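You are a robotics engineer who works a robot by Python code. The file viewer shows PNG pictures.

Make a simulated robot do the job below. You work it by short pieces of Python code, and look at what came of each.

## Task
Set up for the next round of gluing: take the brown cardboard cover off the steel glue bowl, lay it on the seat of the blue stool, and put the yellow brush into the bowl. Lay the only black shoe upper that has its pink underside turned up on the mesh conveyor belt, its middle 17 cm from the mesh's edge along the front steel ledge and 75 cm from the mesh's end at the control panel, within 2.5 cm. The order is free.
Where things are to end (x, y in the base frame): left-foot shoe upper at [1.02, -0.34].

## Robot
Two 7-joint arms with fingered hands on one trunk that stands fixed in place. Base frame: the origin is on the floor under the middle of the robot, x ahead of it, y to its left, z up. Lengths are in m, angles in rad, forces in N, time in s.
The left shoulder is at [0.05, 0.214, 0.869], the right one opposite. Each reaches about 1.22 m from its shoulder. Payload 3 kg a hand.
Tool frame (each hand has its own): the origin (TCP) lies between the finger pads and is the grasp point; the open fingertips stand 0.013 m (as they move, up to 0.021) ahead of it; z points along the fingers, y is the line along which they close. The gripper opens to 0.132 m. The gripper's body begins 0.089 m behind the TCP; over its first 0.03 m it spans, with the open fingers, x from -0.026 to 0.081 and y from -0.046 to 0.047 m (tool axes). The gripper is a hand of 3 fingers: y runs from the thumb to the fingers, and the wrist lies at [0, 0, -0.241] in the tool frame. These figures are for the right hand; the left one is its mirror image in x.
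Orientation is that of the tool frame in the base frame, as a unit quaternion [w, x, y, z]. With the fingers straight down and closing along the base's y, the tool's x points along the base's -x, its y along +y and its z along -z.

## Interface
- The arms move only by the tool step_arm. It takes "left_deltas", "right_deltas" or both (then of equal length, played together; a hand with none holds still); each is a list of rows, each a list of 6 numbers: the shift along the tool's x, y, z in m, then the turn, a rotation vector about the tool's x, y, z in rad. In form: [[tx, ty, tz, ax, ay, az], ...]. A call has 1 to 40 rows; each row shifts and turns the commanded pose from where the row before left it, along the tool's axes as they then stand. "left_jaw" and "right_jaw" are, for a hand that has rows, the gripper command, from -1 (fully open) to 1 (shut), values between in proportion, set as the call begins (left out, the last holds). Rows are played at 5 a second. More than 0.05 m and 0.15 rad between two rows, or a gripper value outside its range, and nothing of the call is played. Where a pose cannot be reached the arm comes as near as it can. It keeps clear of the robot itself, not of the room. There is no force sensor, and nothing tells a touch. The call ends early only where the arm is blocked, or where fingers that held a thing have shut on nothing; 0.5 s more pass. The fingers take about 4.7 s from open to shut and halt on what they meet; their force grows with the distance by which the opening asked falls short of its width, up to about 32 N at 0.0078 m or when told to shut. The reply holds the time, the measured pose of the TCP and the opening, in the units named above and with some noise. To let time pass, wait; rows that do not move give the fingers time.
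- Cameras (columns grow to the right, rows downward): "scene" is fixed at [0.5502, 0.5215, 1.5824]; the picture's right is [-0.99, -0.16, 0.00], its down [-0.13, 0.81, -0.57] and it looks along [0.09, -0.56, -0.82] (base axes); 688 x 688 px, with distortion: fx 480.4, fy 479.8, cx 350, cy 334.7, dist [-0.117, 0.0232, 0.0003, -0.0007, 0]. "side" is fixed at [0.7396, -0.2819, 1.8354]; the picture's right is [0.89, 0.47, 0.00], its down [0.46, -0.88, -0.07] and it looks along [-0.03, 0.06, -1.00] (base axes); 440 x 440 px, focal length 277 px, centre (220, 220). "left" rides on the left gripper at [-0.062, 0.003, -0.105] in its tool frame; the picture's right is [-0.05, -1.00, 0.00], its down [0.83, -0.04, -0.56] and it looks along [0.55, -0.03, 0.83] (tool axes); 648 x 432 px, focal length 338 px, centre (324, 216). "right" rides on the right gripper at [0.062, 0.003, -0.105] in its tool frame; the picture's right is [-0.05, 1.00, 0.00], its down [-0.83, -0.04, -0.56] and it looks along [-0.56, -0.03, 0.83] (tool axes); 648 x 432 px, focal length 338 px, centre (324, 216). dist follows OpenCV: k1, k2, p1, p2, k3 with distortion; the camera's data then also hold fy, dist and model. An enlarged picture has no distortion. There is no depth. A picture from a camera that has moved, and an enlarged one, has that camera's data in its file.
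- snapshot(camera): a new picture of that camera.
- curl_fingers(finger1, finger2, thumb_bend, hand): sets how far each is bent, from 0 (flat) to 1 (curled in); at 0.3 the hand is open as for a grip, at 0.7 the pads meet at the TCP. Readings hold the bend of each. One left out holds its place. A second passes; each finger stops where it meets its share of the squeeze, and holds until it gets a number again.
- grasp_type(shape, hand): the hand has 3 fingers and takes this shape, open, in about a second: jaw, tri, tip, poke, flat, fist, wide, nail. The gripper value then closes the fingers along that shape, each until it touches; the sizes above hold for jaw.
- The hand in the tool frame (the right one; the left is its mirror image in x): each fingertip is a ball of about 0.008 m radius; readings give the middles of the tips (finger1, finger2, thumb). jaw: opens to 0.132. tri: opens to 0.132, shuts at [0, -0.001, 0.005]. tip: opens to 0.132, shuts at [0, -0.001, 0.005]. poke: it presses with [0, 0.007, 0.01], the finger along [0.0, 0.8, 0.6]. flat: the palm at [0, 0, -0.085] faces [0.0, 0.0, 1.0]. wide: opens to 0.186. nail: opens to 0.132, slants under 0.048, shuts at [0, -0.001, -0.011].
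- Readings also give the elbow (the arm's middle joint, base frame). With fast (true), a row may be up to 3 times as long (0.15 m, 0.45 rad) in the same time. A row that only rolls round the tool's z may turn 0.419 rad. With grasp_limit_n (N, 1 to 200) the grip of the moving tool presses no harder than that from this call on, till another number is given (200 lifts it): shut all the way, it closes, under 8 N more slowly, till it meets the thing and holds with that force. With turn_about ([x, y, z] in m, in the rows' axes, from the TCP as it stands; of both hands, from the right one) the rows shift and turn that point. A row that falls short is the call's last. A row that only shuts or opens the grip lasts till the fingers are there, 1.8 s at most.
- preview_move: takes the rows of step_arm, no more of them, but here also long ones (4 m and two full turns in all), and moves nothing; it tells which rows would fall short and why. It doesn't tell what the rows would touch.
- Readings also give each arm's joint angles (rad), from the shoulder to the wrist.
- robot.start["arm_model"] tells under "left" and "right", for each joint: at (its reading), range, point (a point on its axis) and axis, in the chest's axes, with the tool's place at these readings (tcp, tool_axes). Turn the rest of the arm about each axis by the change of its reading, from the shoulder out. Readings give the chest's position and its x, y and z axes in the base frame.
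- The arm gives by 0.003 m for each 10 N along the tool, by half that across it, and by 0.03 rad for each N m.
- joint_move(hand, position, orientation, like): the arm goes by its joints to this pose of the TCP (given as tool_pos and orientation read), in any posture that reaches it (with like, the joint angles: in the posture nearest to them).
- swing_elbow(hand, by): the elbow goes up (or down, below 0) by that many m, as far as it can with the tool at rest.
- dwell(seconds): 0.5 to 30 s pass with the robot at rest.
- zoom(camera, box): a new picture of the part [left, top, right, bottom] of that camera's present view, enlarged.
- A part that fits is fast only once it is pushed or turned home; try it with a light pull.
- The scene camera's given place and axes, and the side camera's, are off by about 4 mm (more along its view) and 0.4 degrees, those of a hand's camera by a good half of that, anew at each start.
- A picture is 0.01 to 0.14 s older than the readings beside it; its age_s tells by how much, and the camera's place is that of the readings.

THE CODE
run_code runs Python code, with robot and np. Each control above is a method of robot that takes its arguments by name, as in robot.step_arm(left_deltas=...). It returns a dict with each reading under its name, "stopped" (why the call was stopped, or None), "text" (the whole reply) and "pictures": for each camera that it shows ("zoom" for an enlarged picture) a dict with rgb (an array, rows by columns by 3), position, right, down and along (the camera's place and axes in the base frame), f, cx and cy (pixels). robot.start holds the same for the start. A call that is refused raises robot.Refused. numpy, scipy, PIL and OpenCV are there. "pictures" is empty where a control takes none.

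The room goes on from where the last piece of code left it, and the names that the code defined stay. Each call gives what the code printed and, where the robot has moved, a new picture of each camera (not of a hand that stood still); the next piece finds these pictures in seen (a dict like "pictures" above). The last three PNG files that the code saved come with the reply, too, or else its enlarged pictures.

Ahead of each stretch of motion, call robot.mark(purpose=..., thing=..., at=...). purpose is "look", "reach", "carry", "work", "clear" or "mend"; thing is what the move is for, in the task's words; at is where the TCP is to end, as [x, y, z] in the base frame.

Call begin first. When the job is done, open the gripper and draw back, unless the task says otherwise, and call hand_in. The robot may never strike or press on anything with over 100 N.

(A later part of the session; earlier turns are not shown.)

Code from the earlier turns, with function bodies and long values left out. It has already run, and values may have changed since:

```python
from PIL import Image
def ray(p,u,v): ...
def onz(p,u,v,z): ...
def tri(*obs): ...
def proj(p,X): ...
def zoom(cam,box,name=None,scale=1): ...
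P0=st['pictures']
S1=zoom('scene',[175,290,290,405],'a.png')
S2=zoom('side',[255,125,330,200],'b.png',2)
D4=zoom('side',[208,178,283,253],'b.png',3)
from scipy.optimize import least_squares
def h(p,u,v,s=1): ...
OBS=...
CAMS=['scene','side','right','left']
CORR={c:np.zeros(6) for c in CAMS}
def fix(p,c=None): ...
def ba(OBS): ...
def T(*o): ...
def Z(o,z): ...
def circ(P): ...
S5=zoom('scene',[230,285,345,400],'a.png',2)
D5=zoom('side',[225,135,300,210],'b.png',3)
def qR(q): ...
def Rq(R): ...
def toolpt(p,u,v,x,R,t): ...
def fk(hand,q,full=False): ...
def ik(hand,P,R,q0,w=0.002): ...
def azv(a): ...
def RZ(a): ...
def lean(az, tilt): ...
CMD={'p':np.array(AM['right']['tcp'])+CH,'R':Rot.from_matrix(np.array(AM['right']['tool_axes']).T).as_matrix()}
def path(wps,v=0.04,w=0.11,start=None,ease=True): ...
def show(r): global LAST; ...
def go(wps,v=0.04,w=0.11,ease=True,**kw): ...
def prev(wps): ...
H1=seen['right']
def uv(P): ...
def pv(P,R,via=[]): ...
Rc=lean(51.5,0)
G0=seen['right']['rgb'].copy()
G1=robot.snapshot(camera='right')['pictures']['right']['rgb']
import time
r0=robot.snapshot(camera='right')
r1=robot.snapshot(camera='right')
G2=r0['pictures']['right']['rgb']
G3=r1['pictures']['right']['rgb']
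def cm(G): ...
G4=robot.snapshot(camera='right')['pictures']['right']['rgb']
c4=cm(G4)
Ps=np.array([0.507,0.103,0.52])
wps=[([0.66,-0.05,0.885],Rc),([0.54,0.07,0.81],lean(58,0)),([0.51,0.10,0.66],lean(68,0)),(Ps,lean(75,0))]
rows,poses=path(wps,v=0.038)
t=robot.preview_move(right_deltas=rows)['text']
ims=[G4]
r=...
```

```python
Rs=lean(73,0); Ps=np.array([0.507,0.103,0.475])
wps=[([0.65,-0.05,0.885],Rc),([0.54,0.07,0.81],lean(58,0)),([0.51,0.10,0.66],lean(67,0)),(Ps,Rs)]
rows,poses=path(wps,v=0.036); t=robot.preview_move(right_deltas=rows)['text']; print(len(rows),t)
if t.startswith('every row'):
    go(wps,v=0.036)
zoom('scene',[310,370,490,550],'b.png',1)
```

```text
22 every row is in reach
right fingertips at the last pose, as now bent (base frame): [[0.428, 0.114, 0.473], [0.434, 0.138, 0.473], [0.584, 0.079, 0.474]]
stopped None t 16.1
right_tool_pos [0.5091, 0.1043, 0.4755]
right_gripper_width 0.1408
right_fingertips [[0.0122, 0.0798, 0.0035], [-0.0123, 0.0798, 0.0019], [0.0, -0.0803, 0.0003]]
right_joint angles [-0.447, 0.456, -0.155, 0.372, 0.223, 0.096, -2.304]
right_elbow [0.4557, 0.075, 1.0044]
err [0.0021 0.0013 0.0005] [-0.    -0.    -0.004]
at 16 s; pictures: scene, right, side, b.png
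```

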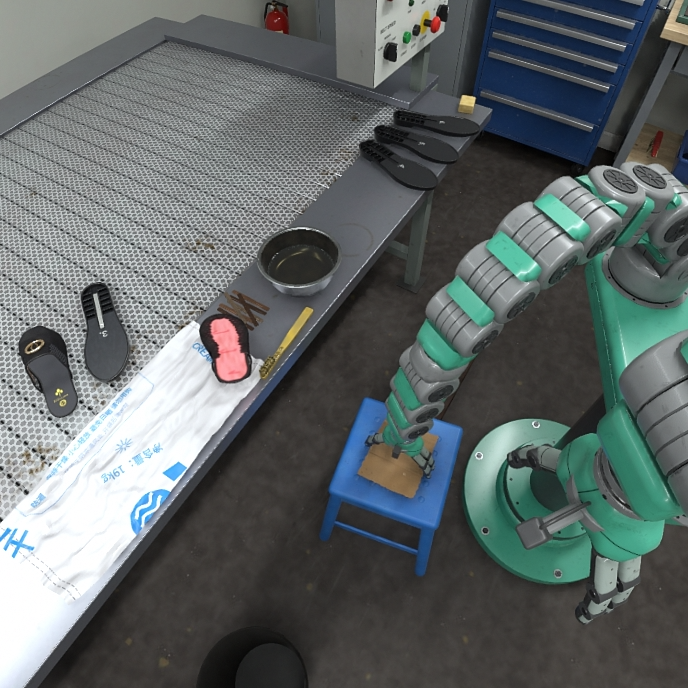

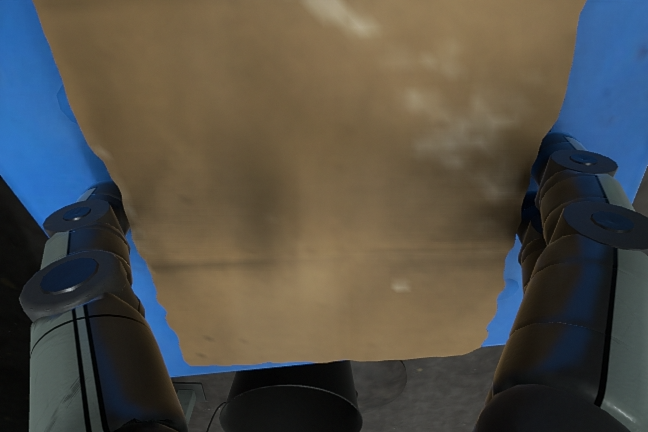

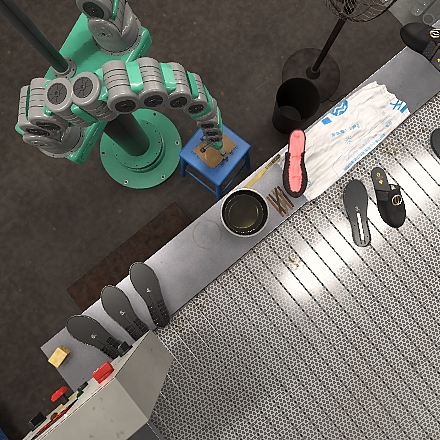

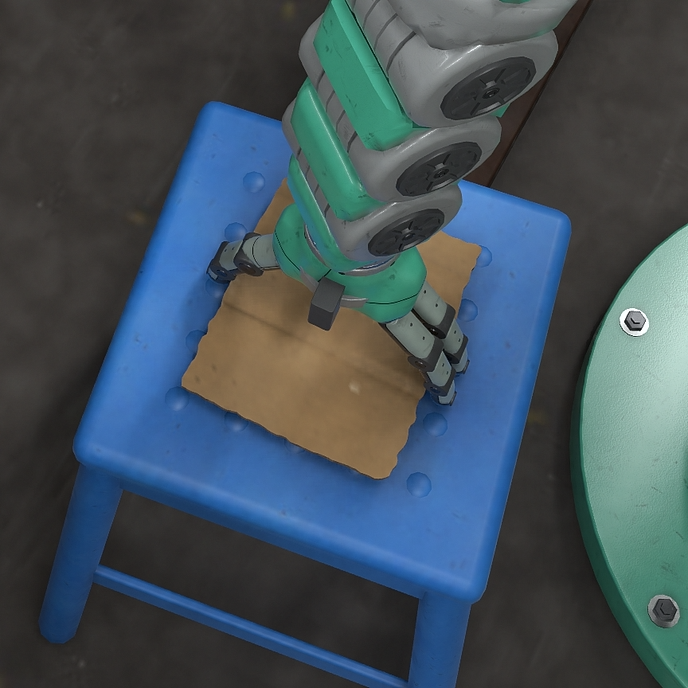

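```python
S9=zoom('scene',[240,205,355,320],'a.png',2); S9['cam']='scene'
D9=zoom('side',[208,178,283,253],'b.png',2); D9['cam']='side'
robot.mark(purpose='clear',thing='brown cardboard cover',at=[0.51,0.10,0.56])
go([(Ps-[0,0,0.006],Rs)],v=0.002,ease=False,right_jaw=1-2*0.17/0.186)
go([([0.51,0.10,0.56],Rs)],v=0.035)
zoom('scene',[310,370,490,550],'c.png',1)
```

```text
stopped None t 17.1
right_tool_pos [0.5077, 0.1033, 0.4697]
right_gripper_width 0.1628
right_fingertips [[0.012, 0.0883, -0.0039], [-0.0126, 0.088, -0.0044], [0.0003, -0.0893, -0.0059]]
right_joint angles [-0.445, 0.459, -0.155, 0.372, 0.22, 0.093, -2.302]
right_elbow [0.4552, 0.0731, 0.9952]
err [0.0007 0.0003 0.0007] [-0.    -0.    -0.005]
stopped None t 18.5
right_tool_pos [0.5116, 0.0992, 0.5613]
right_gripper_width 0.1701
right_fingertips [[0.0119, 0.0935, -0.0068], [-0.0118, 0.0925, -0.0074], [0.0008, -0.0942, -0.009]]
right_joint angles [-0.461, 0.382, -0.155, 0.41, 0.368, 0.119, -2.44]
right_elbow [0.4411, 0.0683, 1.0834]
err [ 0.0016 -0.0008  0.0013] [ 0.004 -0.002 -0.004]
at 19 s; pictures: scene, right, side, a.png, b.png, c.png
```

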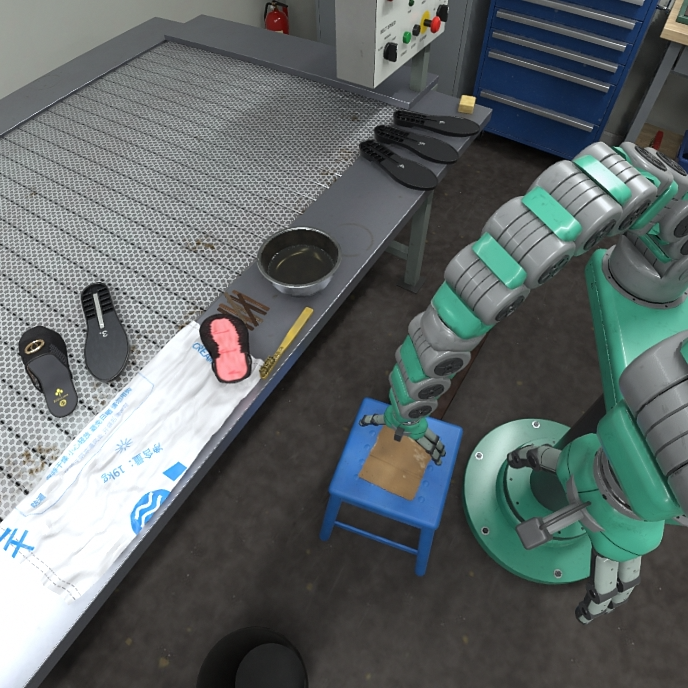

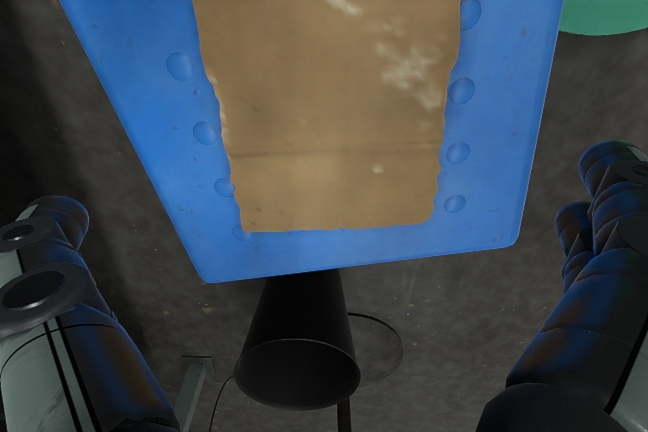

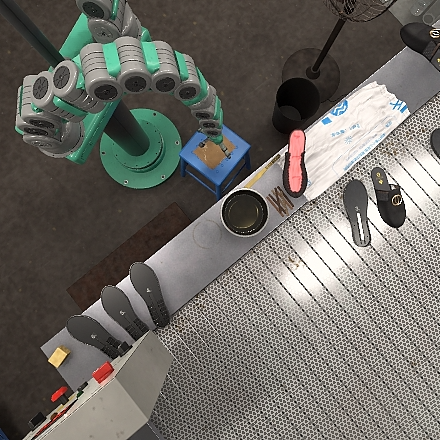

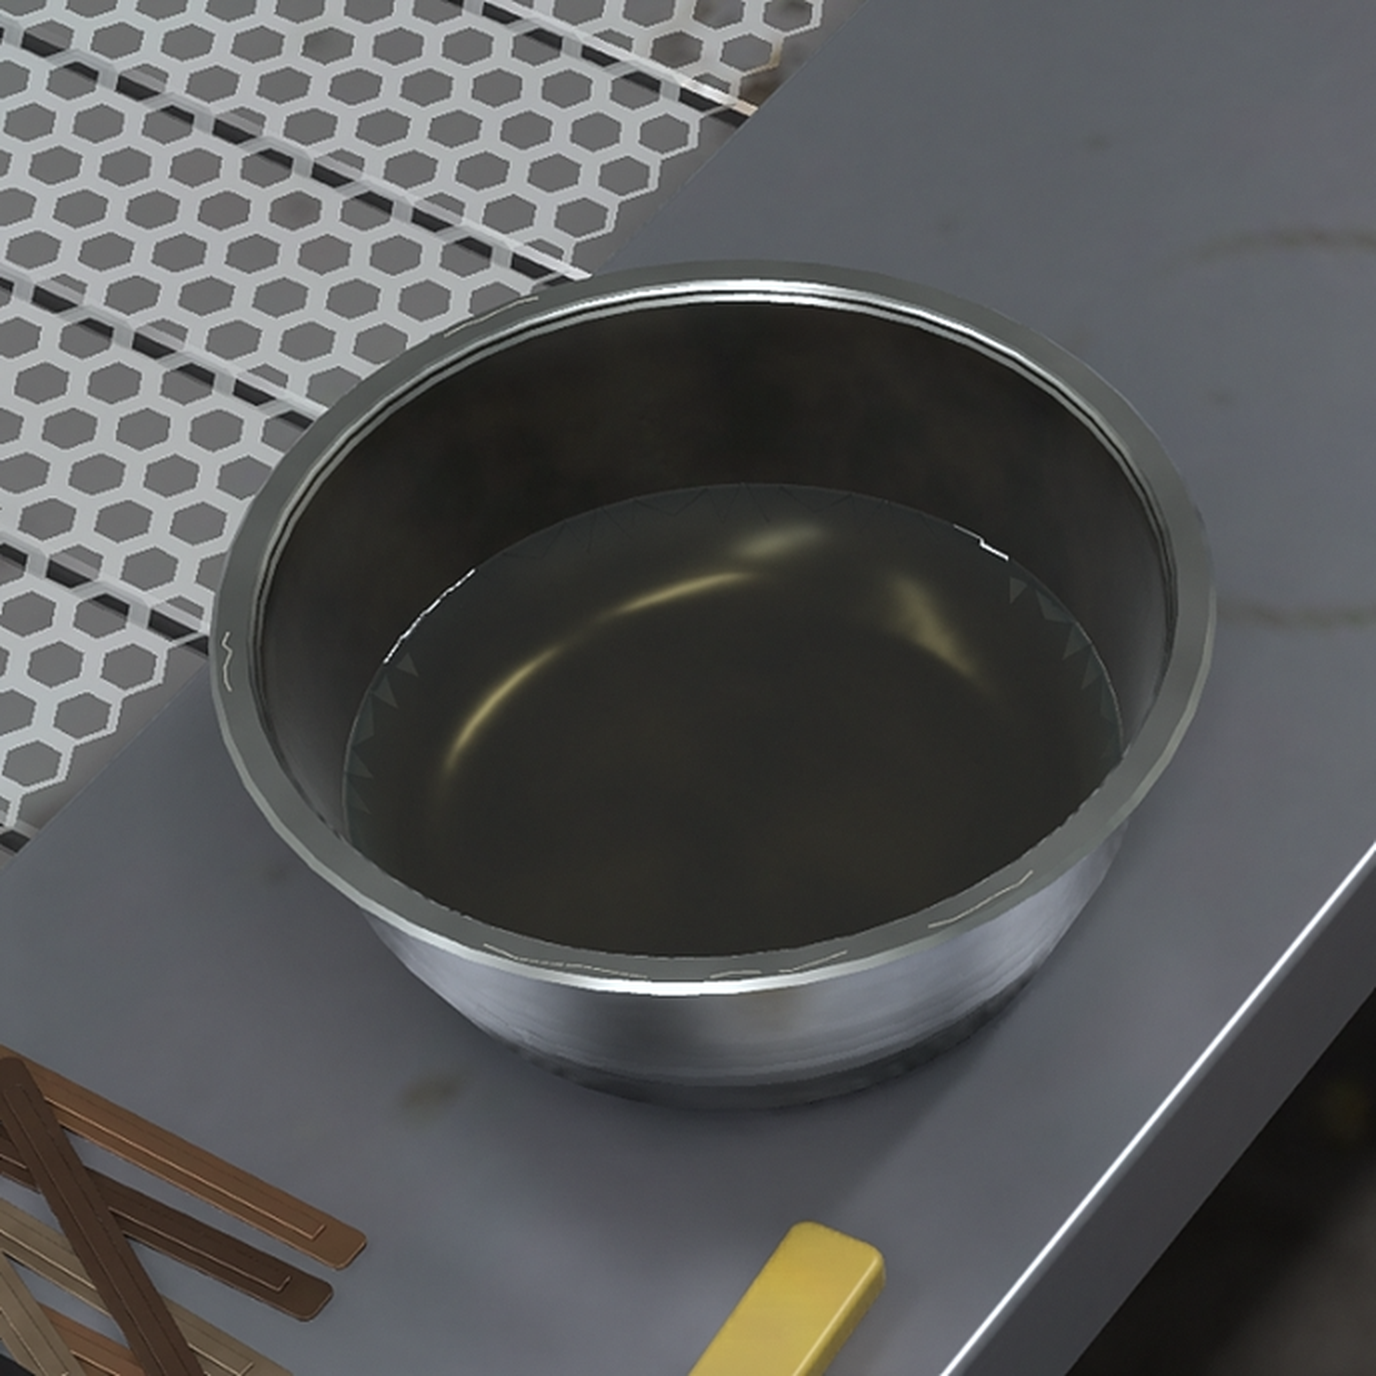

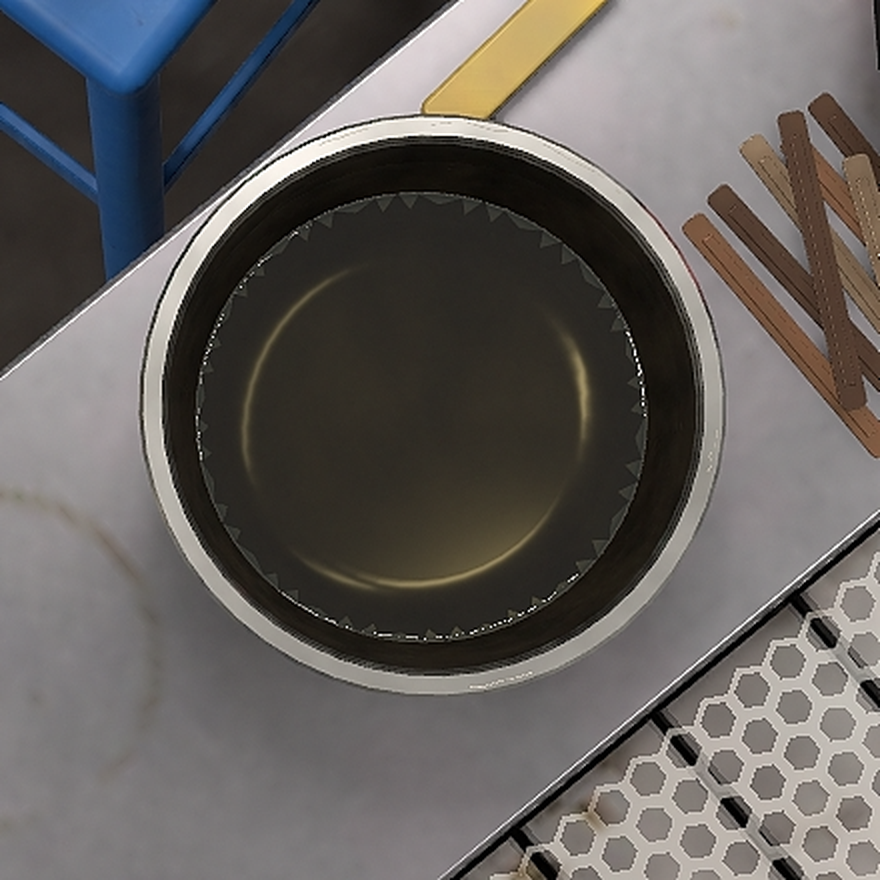

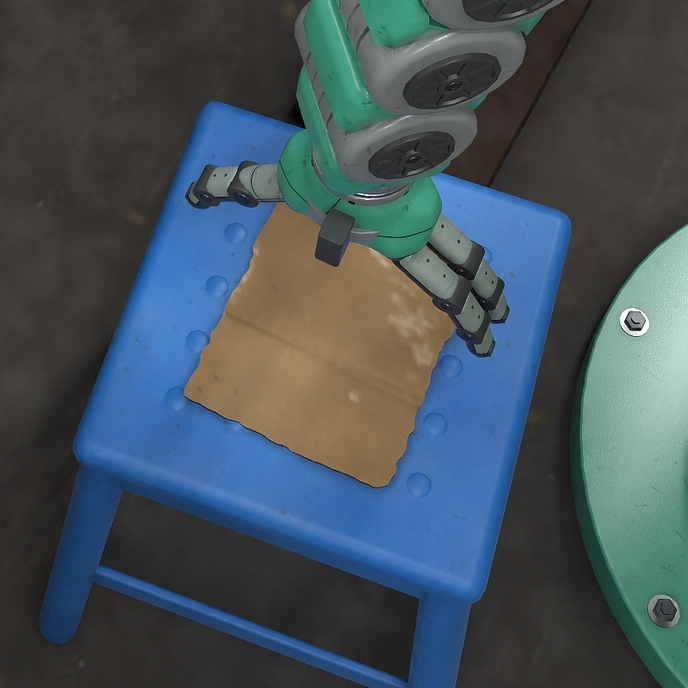

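```python
for z in (0.80,0.805,0.81):
    print(z,circ([Z(h(D9,*r,2),z) for r in [(197,415),(420,192),(648,415),(420,641)]]),circ([Z(h(S9,*r,2),z) for r in [(342,790),(385,660),(472,571),(740,483),(1005,556),(1122,735)]]))
print('floor',circ([Z(h(D9,*r,2),0.783) for r in [(245,420),(310,287),(585,400),(415,585)]]))
print('rim in',circ([Z(h(D9,*r,2),0.849) for r in [(163,405),(432,137),(703,405),(432,674)]]))
Rb=lean(72.5,0); Pb=np.array([0.7595,0.001,0.825])
wps=[([0.56,0.07,0.76],Rb),([0.67,0.03,0.855],Rb),(Pb,Rb)]
rows,poses=path(wps,v=0.034); t=robot.preview_move(right_deltas=rows)['text']; print(len(rows),t)
if t.startswith('every row'):
    robot.mark(purpose='reach',thing='yellow brush',at=[0.76,0.001,0.78])
    show(robot.grasp_type(shape='nail',hand='right'))
    go(wps,v=0.034,right_jaw=1-2*0.029/0.132)
zoom('scene',[230,240,370,380],'c.png',1)
```

```text
0.8 (array([ 0.77506748, -0.15822897]), np.float64(0.07215908167569979)) (array([ 0.77698753, -0.1661485 ]), np.float64(0.07238539278145355))
0.805 (array([ 0.77491782, -0.15882866]), np.float64(0.07185748674874053)) (array([ 0.77552129, -0.16174423]), np.float64(0.07193636276655205))
0.81 (array([ 0.77473866, -0.15946802]), np.float64(0.07147703340527711)) (array([ 0.77410843, -0.15733569]), np.float64(0.0714909581144685))
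floor (array([ 0.77399523, -0.15759185]), np.float64(0.05511695323643042))
rim in (array([ 0.77461305, -0.15948826]), np.float64(0.08231074937816668))
16 every row is in reach
right fingertips at the last pose, as now bent (base frame): [[0.667, 0.017, 0.832], [0.675, 0.04, 0.832], [0.849, -0.027, 0.834]]
stopped None t 19.4
right_tool_pos [0.5114, 0.099, 0.5611]
right_gripper_width 0.1307
right_fingertips [[0.0128, 0.0739, 0.0035], [-0.0113, 0.0749, 0.0046], [-0.0001, -0.0761, 0.0043]]
right_joint angles [-0.461, 0.384, -0.157, 0.408, 0.368, 0.12, -2.438]
right_elbow [0.4411, 0.0683, 1.0834]
err [ 0.0014 -0.001   0.0011] [-0.001  0.002 -0.004]
stopped None t 23.1
right_tool_pos [0.7588, 0.0007, 0.8257]
right_gripper_width 0.0305
right_fingertips [[0.0123, 0.0228, -0.0114], [-0.0118, 0.0235, -0.0101], [-0.0001, -0.024, -0.0118]]
right_joint angles [-0.141, 0.377, -0.108, 0.152, 0.093, 0.466, -2.52]
right_elbow [0.5346, -0.0732, 1.2034]
err [-0.0007 -0.0003  0.0007] [0.    0.003 0.004]
at 23 s; pictures: scene, right, side, c.png
```

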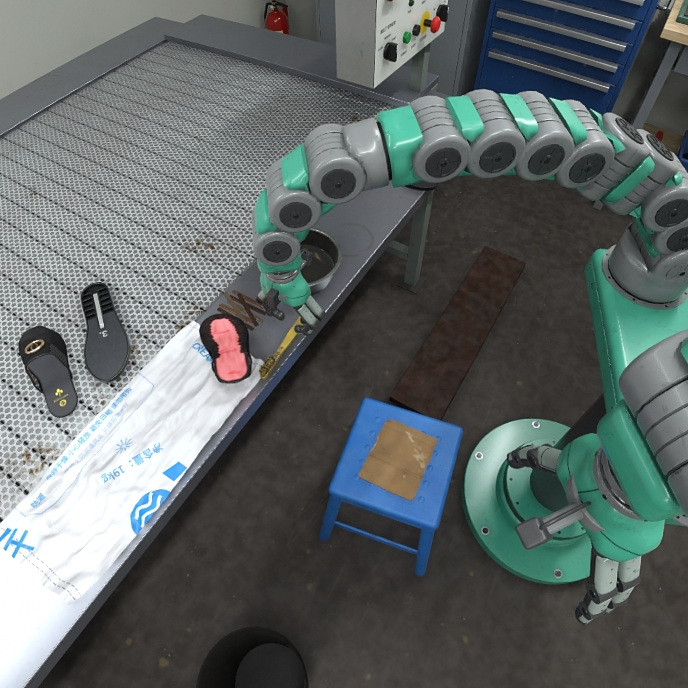

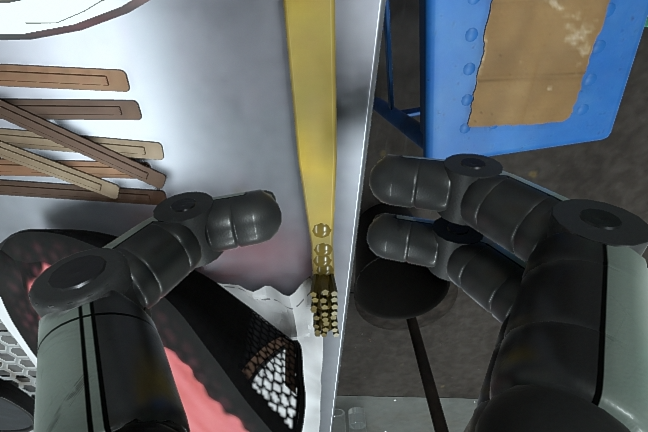

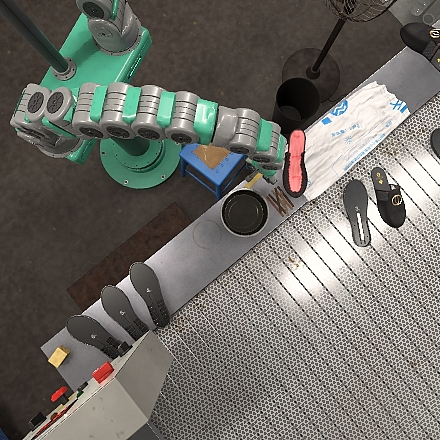

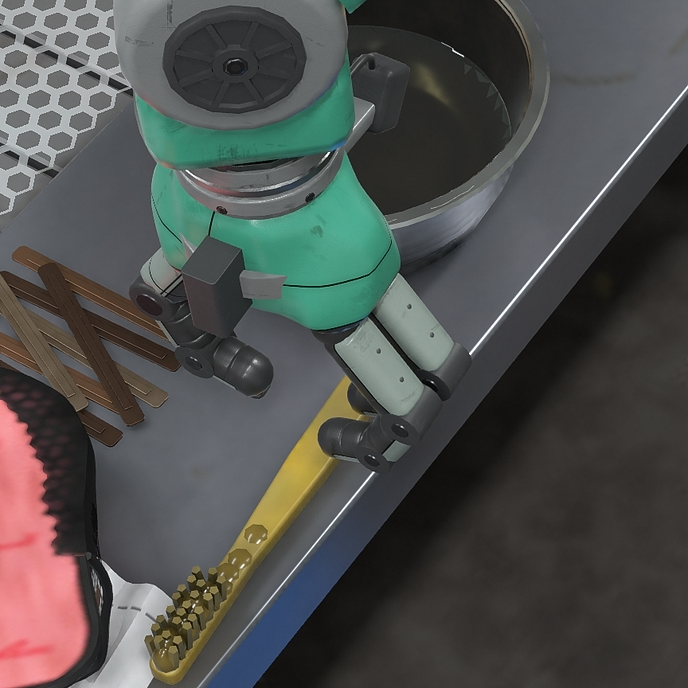

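```python
H3=zoom('right',[240,90,420,270],'a.png',2); H3['cam']='right'
H4=zoom('right',[60,50,240,220],'b.png',2); H4['cam']='right'
H5=zoom('right',[120,252,390,432],'c.png',2); H5['cam']='right'
print(H3['rgb'].shape,H4['rgb'].shape)
print(proj(fix(H3),[0.7713,0.0386,0.7884])*2, proj(fix(H4),[0.8232,-0.0603,0.7803])*2)
```

```text
(432, 648, 3) (432, 648, 3)
[629.37719161 666.68693657] [545.07917001 117.58331136]
at 23 s; pictures: a.png, b.png, c.png
```

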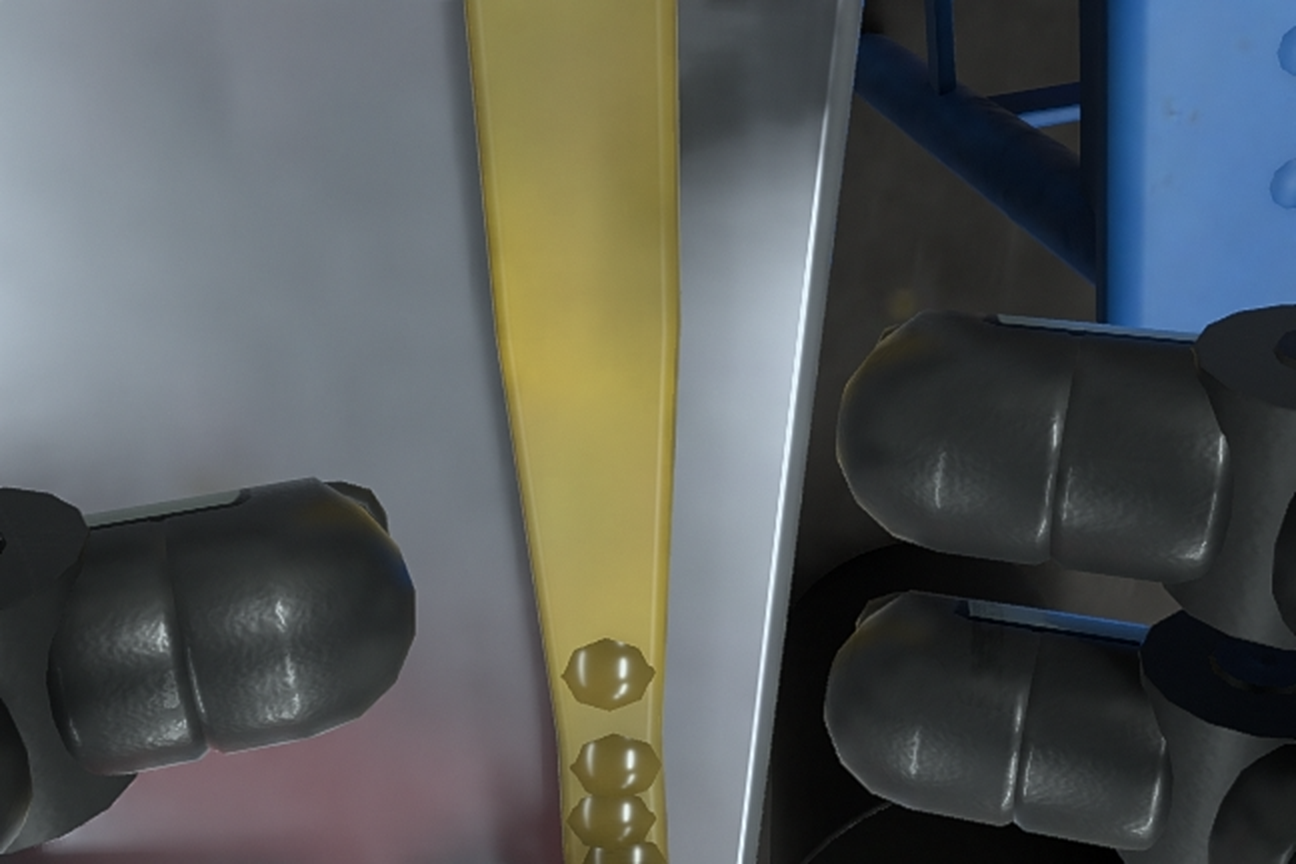

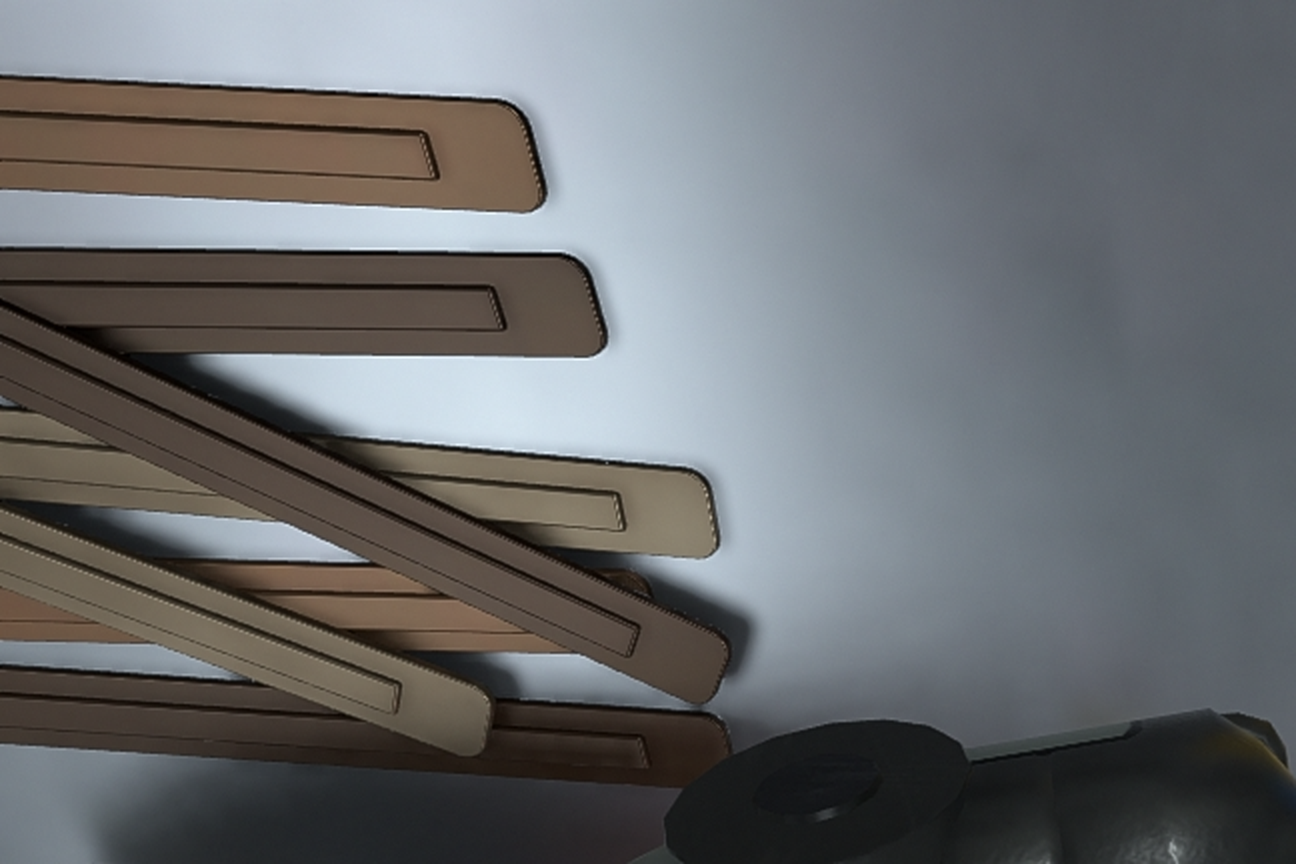

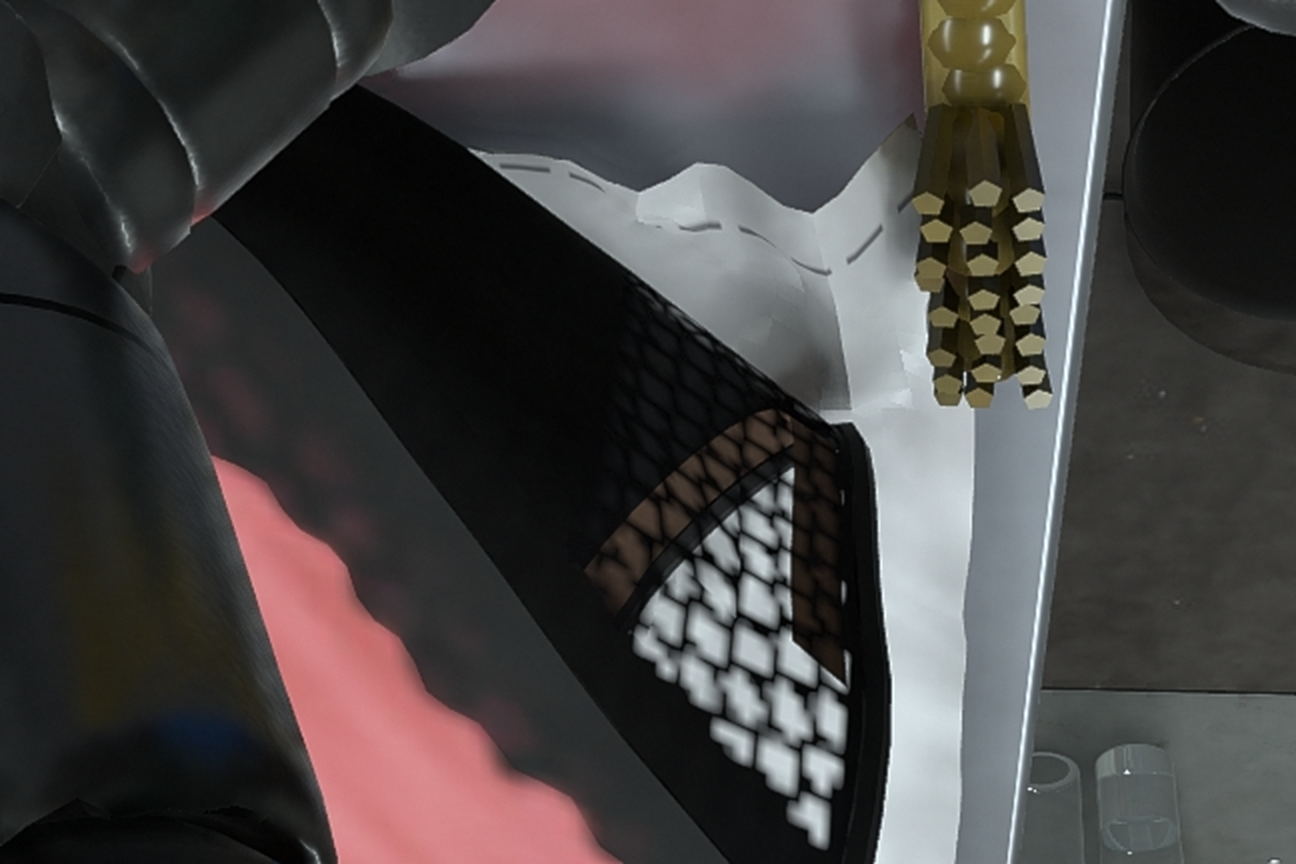

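```python
OBS2=OBS+[[h(S5,621,761,2),h(D5,729,581,3),h(H3,608,675,2)],
 [h(S5,438,268,2),h(H4,426,131,2),h(D4,1056,358,3)],
 [h(S5,365,406,2),h(H4,620,492,2),h(D4,1141,241,3)],
 [h(S5,472,846,2),h(D5,866,481,3),h(H5,928,202,2)]]
OBS2[6]=OBS[6]+[h(H1,379,173)]
old=dict(CORR); ba(OBS2)
for o in OBS2[-4:]: print(T(*o))
pt=np.array(LAST['right_tool_pos']); Rt=qR(LAST['right_orientation'])
print('tipmid',proj(fix(H3),pt+Rt@[0,-0.0004,-0.011])*2,proj(H3,pt+Rt@[0,-0.0004,-0.011])*2)
for r in [(467,5),(678,5),(495,320),(679,320),(545,660),(665,660)]: print((Rt.T@(Z(h(H3,*r,2),0.7865)-pt)).round(4))
for r in [(860,10),(820,380),(770,800)]: print('edge',(Rt.T@(Z(h(H3,*r,2),0.779)-pt)).round(4))
```

```text
scene [-0.0037 -0.0002  0.0002  0.0001 -0.004   0.0023]
side [-0.0001 -0.0008  0.0012 -0.0006  0.0001  0.002 ]
right [ 0.0014  0.0016 -0.0038 -0.0008  0.0015 -0.0009]
left [ 0.0004 -0.0001  0.002   0.0011  0.0004 -0.0003]
8.314176179068916
(array([0.7721, 0.0386, 0.7917]), [0.0002, 0.0003, 0.0004])
(array([ 0.8308, -0.0618,  0.7848]), [0.0001, 0.0003, 0.0003])
(array([ 0.8355, -0.0303,  0.7846]), [0.0002, 0.0003, 0.0002])
(array([0.7878, 0.0671, 0.806 ]), [0.0001, 0.0002, 0.0001])
tipmid [594.15785937 589.23267264] [616.67482196 613.28166382]
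[ 0.029  -0.0106  0.0392]
[0.028  0.0079 0.0392]
[-0.0007 -0.0109  0.0392]
[-0.0017  0.0071  0.0392]
[-0.0418 -0.0091  0.0392]
[-0.0424  0.0043  0.0392]
edge [0.0249 0.0248 0.0468]
edge [-0.0126  0.0218  0.0468]
edge [-0.07    0.0166  0.0467]
at 23 s; pictures: none, as the robot has not moved
```

```python
S10=zoom('scene',[260,290,330,360],'a.png',2); S10['cam']='scene'
tips=[pt+Rt@np.array(t) for t in [[0.012,0.0232,-0.0108],[-0.012,0.0232,-0.0108],[0,-0.024,-0.0118]]]
for t in tips: print(proj(H3,t)*2,proj(fix(H3),t)*2,'| scene',proj(S10,t)*2,proj(fix(S10),t)*2,proj(fix(S10,old['scene']),t)*2)
print(H3['f'],S10['f'])
```

```text
[970.29264421 442.75769554] [934.13250673 423.53423038] | scene [780.66242338 593.74840161] [855.19749076 599.07639116] [846.34782481 581.7710898 ]
[948.19213103 734.10226152] [916.10181735 707.66668534] | scene [657.8837691  772.00408752] [733.40029592 777.60710841] [724.42307416 760.08724459]
[276.59340125 634.23507206] [265.13799355 609.21178032] | scene [305.69297954 505.41269234] [380.20480753 511.92121287] [371.45055878 494.31266171]
811.7 4691.1
at 23 s; pictures: a.png
```

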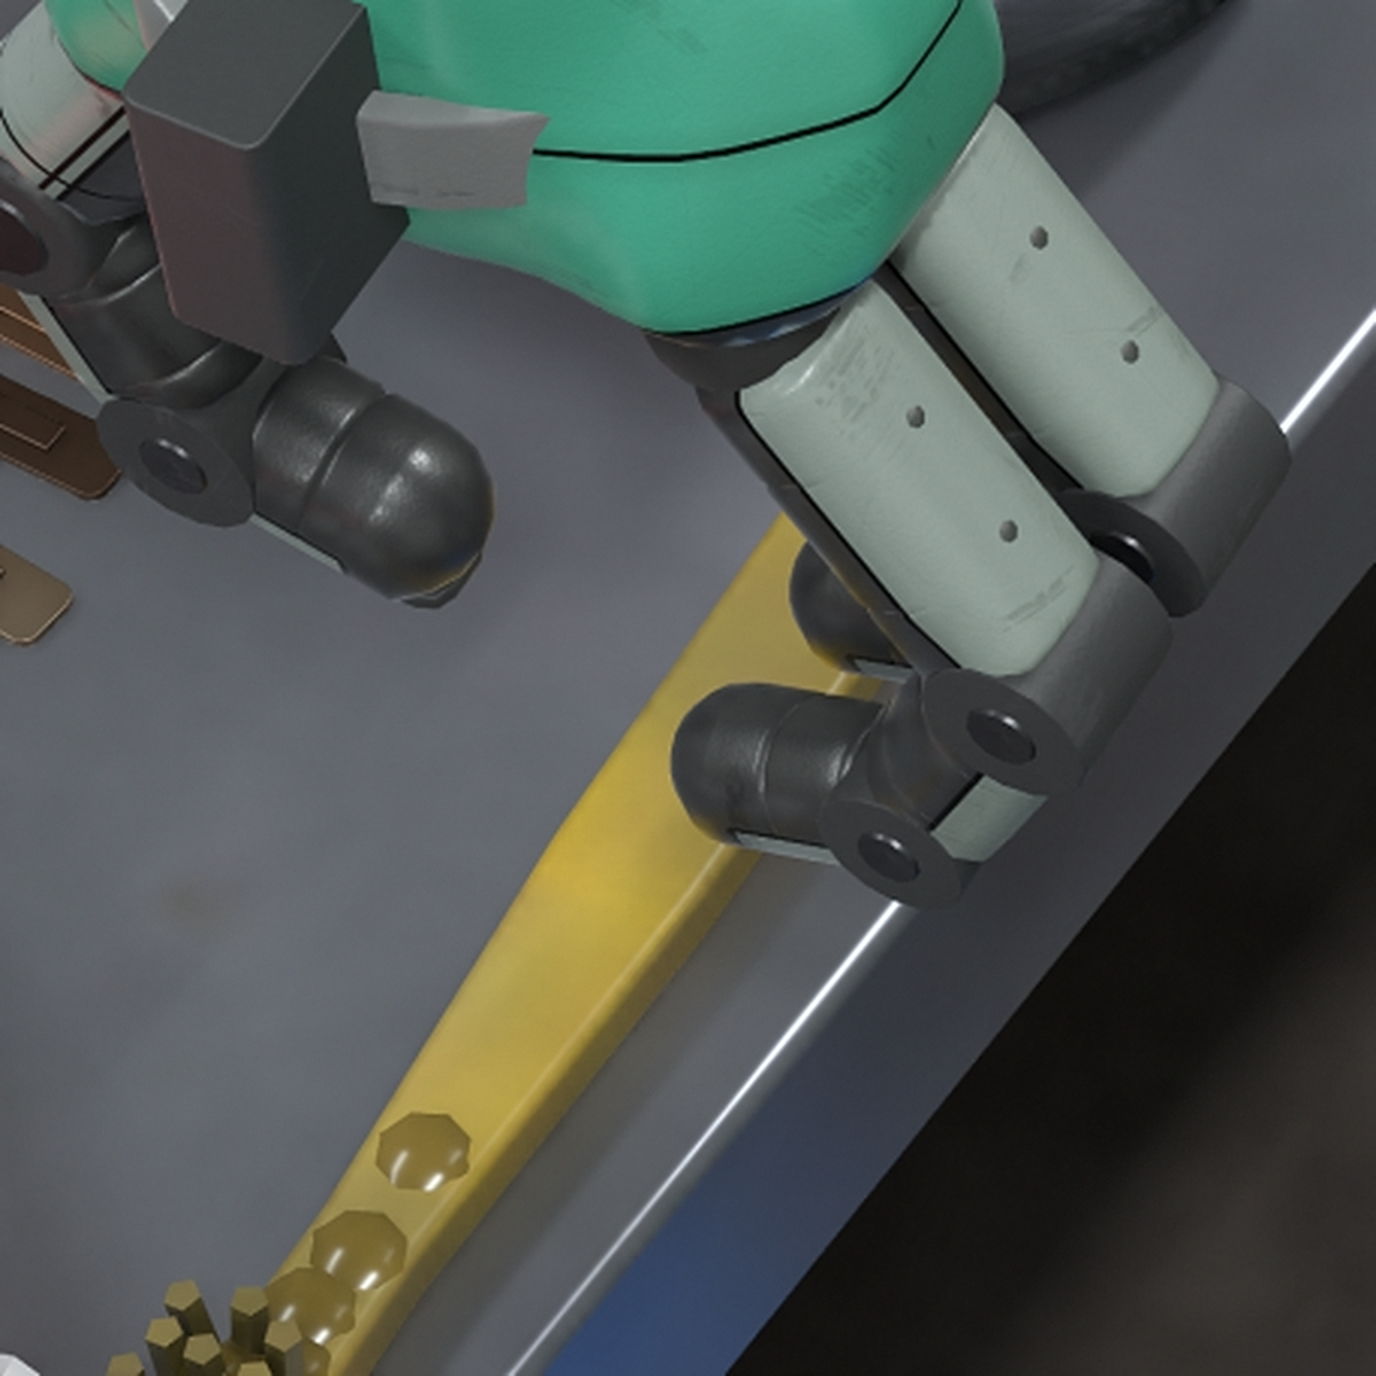

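```python
KNOWN=[(tips[0],h(S10,870,592,2)),(tips[1],h(S10,752,764,2)),(tips[2],h(S10,396,503,2)),(tips[0],h(H3,960,432,2)),(tips[1],h(H3,935,702,2)),(tips[2],h(H3,275,612,2))]
def ba2(OBS):
    X0=np.concatenate([np.zeros(24)]+[tri(*o)[0] for o in OBS])
    def res(x):
        r=[]
        for i,c in enumerate(CAMS):
            s=1 if i<2 else 0.6
            r+=list(x[6*i:6*i+3]/(np.array([.003,.003,.005])*s))+list(x[6*i+3:6*i+6]/(0.005*s))
        L=[(x[24+3*j:27+3*j],ob) for j,o in enumerate(OBS) for ob in o]+KNOWN
        for X,(p,u,v) in L:
            i=CAMS.index(p['cam']); q=fix(p,x[6*i:6*i+6])
            r+=list((proj(q,X)-[u,v])/p['f']*np.linalg.norm(X-q['position'])/0.0006)
        return np.array(r)
    s=least_squares(res,X0)
    for i,c in enumerate(CAMS): CORR[c]=s.x[6*i:6*i+6]; print(c,CORR[c].round(4))
    print(s.cost)
ba2(OBS2)
for o in OBS2[-4:]+[OBS2[6],OBS2[0]]: print(T(*o))
for r in [(467,5),(678,5),(495,320),(679,320),(545,660),(665,660)]: print((Rt.T@(Z(h(H3,*r,2),0.7875)-pt)).round(4))
for r in [(860,10),(820,380),(770,800)]: print('edge',(Rt.T@(Z(h(H3,*r,2),0.78)-pt)).round(4))
```

```text
scene [-0.0045  0.0004 -0.0012 -0.0003 -0.0045  0.0024]
side [ 0.0001  0.0001 -0.0006 -0.0007  0.0009  0.0016]
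right [ 0.0001  0.0014 -0.003  -0.0021  0.0032 -0.0011]
left [ 0.0001 -0.0005  0.0016  0.0019 -0.0002 -0.0006]
11.334677441546784
(array([0.7736, 0.0392, 0.7902]), [0.0001, 0.0003, 0.0004])
(array([ 0.8325, -0.0616,  0.7831]), [0.0001, 0.0004, 0.0003])
(array([ 0.8373, -0.0299,  0.783 ]), [0.0002, 0.0004, 0.0003])
(array([0.7893, 0.0677, 0.8046]), [0.0001, 0.0001, 0.0])
(array([ 0.7874, -0.1334,  0.8545]), [0.0003, 0.0004, 0.0005, 0.0007])
(array([0.5098, 0.1016, 0.4618]), [0.0002, 0.0002, 0.0001])
[ 0.029  -0.0115  0.0382]
[0.0281 0.0067 0.0382]
[-0.0004 -0.0118  0.0382]
[-0.0013  0.0058  0.0382]
[-0.041  -0.0101  0.0382]
[-0.0417  0.0032  0.0382]
edge [0.0249 0.0234 0.0458]
edge [-0.0122  0.0205  0.0458]
edge [-0.069   0.0153  0.0457]
at 23 s; pictures: none, as the robot has not moved
```

```python
Pb2=Pb+Rb@np.array([0,-0.003,0]); Pb2[2]=0.778
go([(Pb2+[0,0,0.015],Rb),(Pb2,Rb)],v=0.01)
r=robot.step_arm(right_deltas=[[0]*6],right_jaw=1,grasp_limit_n=5); show(r)
zoom('scene',[250,290,340,380],'a.png',1)
```

```text
stopped None t 25.0
right_tool_pos [0.7624, 0.0001, 0.7798]
right_gripper_width 0.0305
right_fingertips [[0.0123, 0.0228, -0.0114], [-0.0118, 0.0235, -0.0101], [-0.0001, -0.024, -0.0118]]
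right_joint angles [-0.134, 0.396, -0.113, 0.157, 0.087, 0.438, -2.517]
right_elbow [0.5475, -0.0696, 1.1735]
err [0.     0.     0.0018] [-0.001  0.002  0.004]
stopped None t 26.4
right_tool_pos [0.7623, -0.0001, 0.7799]
right_gripper_width 0.0131
right_fingertips [[0.0123, 0.0145, -0.0114], [-0.0128, 0.0137, -0.0111], [0.0002, -0.0181, -0.0121]]
right_joint angles [-0.134, 0.396, -0.113, 0.157, 0.087, 0.438, -2.517]
right_elbow [0.5475, -0.0696, 1.1735]
err [-0.0001 -0.0002  0.0019] [-0.001  0.002  0.004]
at 26 s; pictures: scene, right, side, a.png
```

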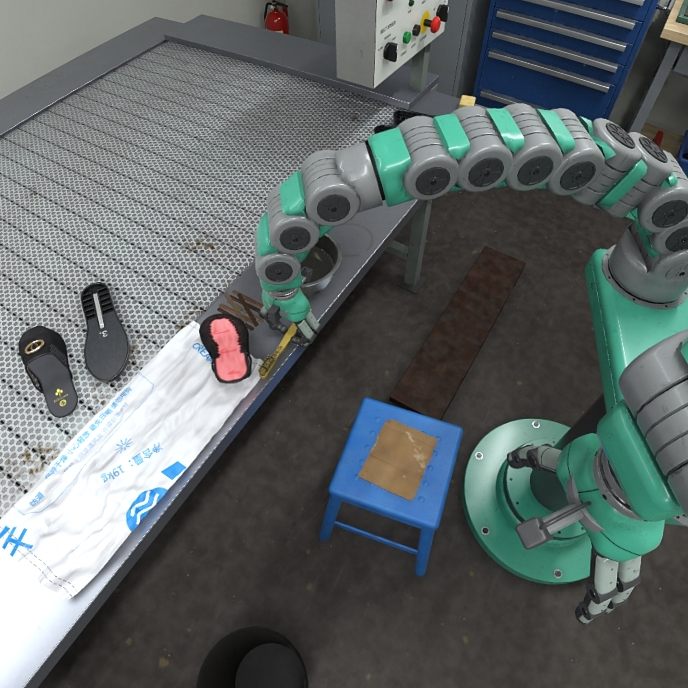

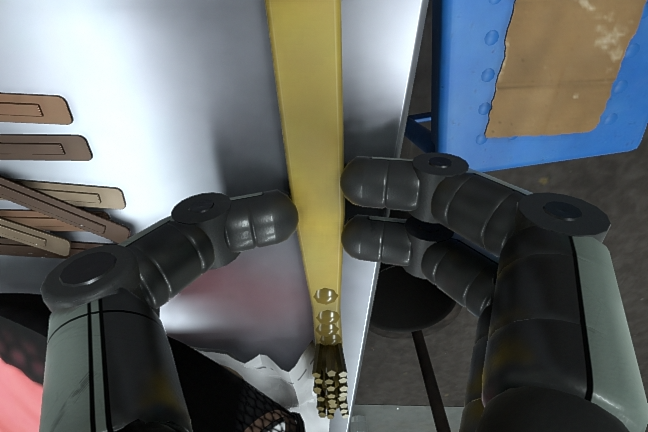

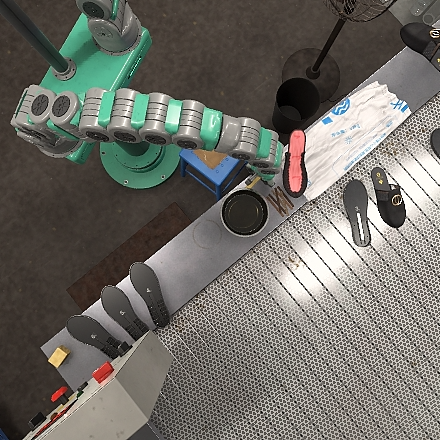

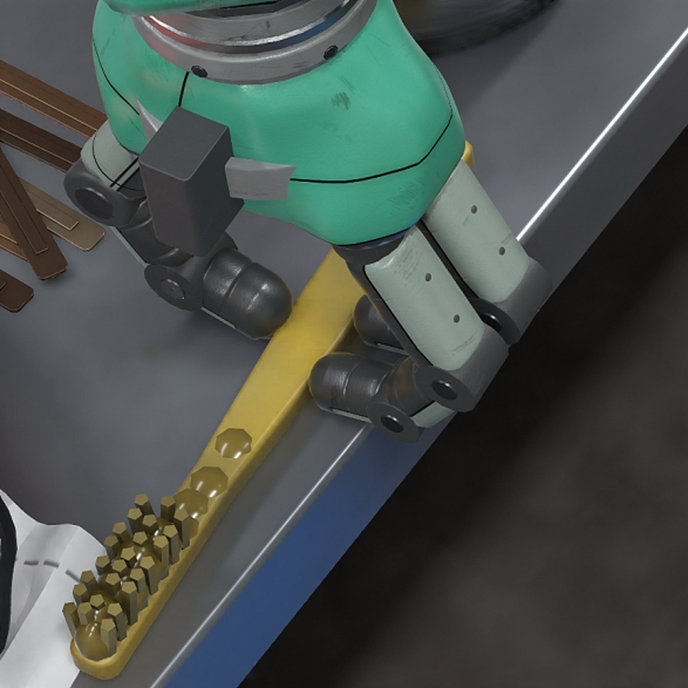

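```python
robot.mark(purpose='carry',thing='yellow brush',at=[0.745,-0.195,0.83])
go([(Pb2+[0,0,0.032],Rb)],v=0.008,ease=False)
zoom('scene',[250,290,340,380],'a.png',1)
```

```text
stopped stopped in row 4 (right hand): the held thing left the tool; the commanded pose is now the measured one t 27.8
right_tool_pos [0.7618, -0.0014, 0.8109]
right_gripper_width 0.0002
right_fingertips [[0.0122, 0.0059, -0.0108], [-0.013, 0.0051, -0.0109], [0.0, -0.0088, -0.0123]]
right_joint angles [-0.133, 0.384, -0.113, 0.152, 0.093, 0.457, -2.519]
right_elbow [0.5387, -0.0742, 1.196]
err [-0.0006 -0.0015  0.0009] [-0.001  0.002  0.004]
at 28 s; pictures: scene, right, side, a.png
```

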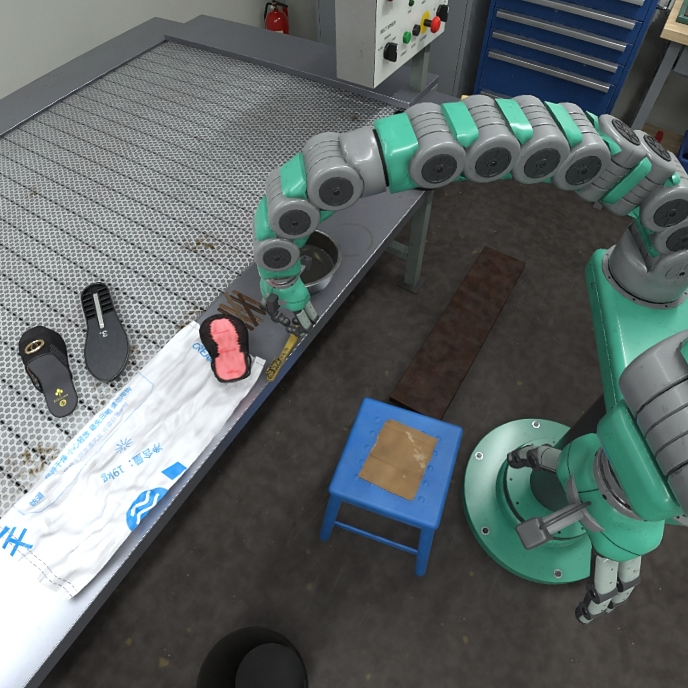

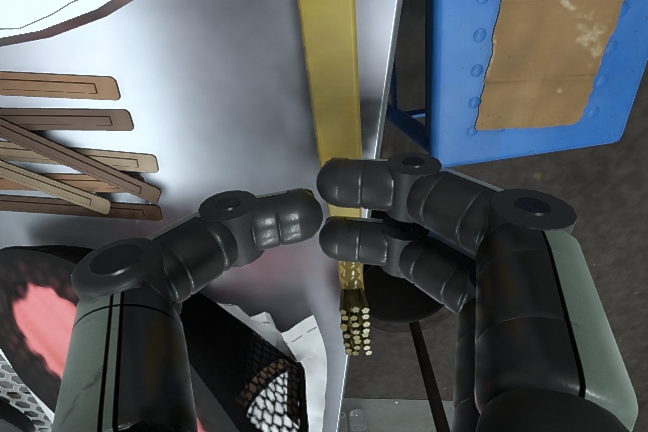

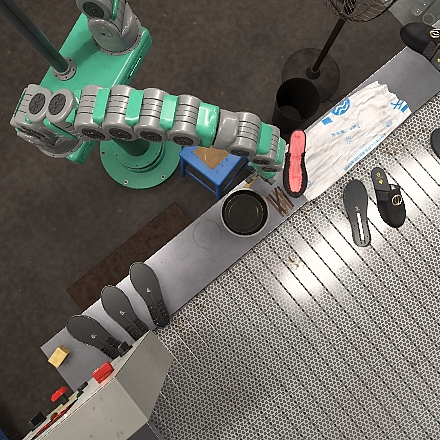

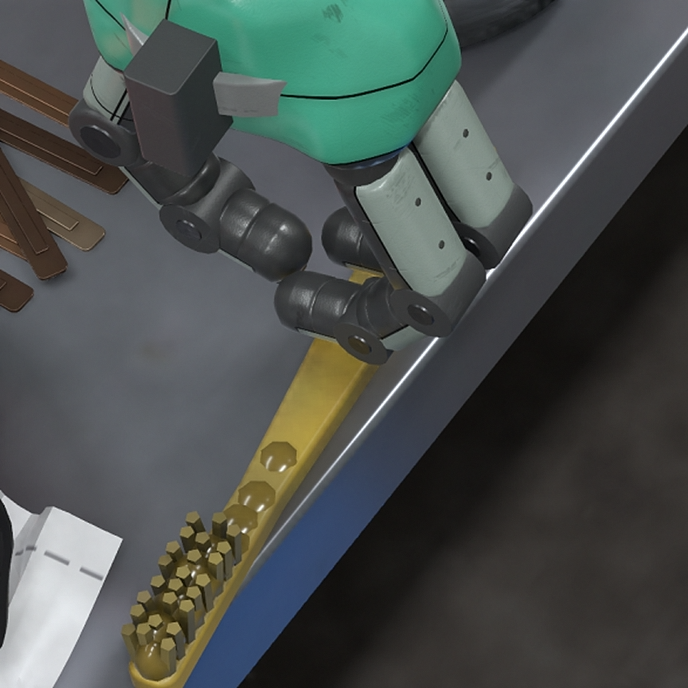

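```python
CMD['p']=np.array(LAST['right_tool_pos']); CMD['R']=qR(LAST['right_orientation'])
S11=zoom('scene',[230,285,345,400]); S11['cam']='scene'
D11=zoom('side',[225,135,300,210]); D11['cam']='side'
S12=zoom('scene',[175,290,290,405]); S12['cam']='scene'
D12=zoom('side',[255,125,330,200]); D12['cam']='side'
Image.fromarray(np.vstack([np.hstack([S5['rgb'],S11['rgb']]),np.hstack([S1['rgb'],S12['rgb']])])).save('a.png')
Image.fromarray(np.vstack([np.hstack([D5['rgb'],D11['rgb']]),np.hstack([S2['rgb'],D12['rgb']])])).resize((1540,1540),Image.LANCZOS).save('b.png')
Image.fromarray(np.hstack([P0['scene']['rgb'][280:688,0:340],seen['scene']['rgb'][280:688,0:340]])).resize((1360,816),Image.LANCZOS).save('c.png')
```

```text
at 28 s; pictures: a.png, b.png, c.png
```

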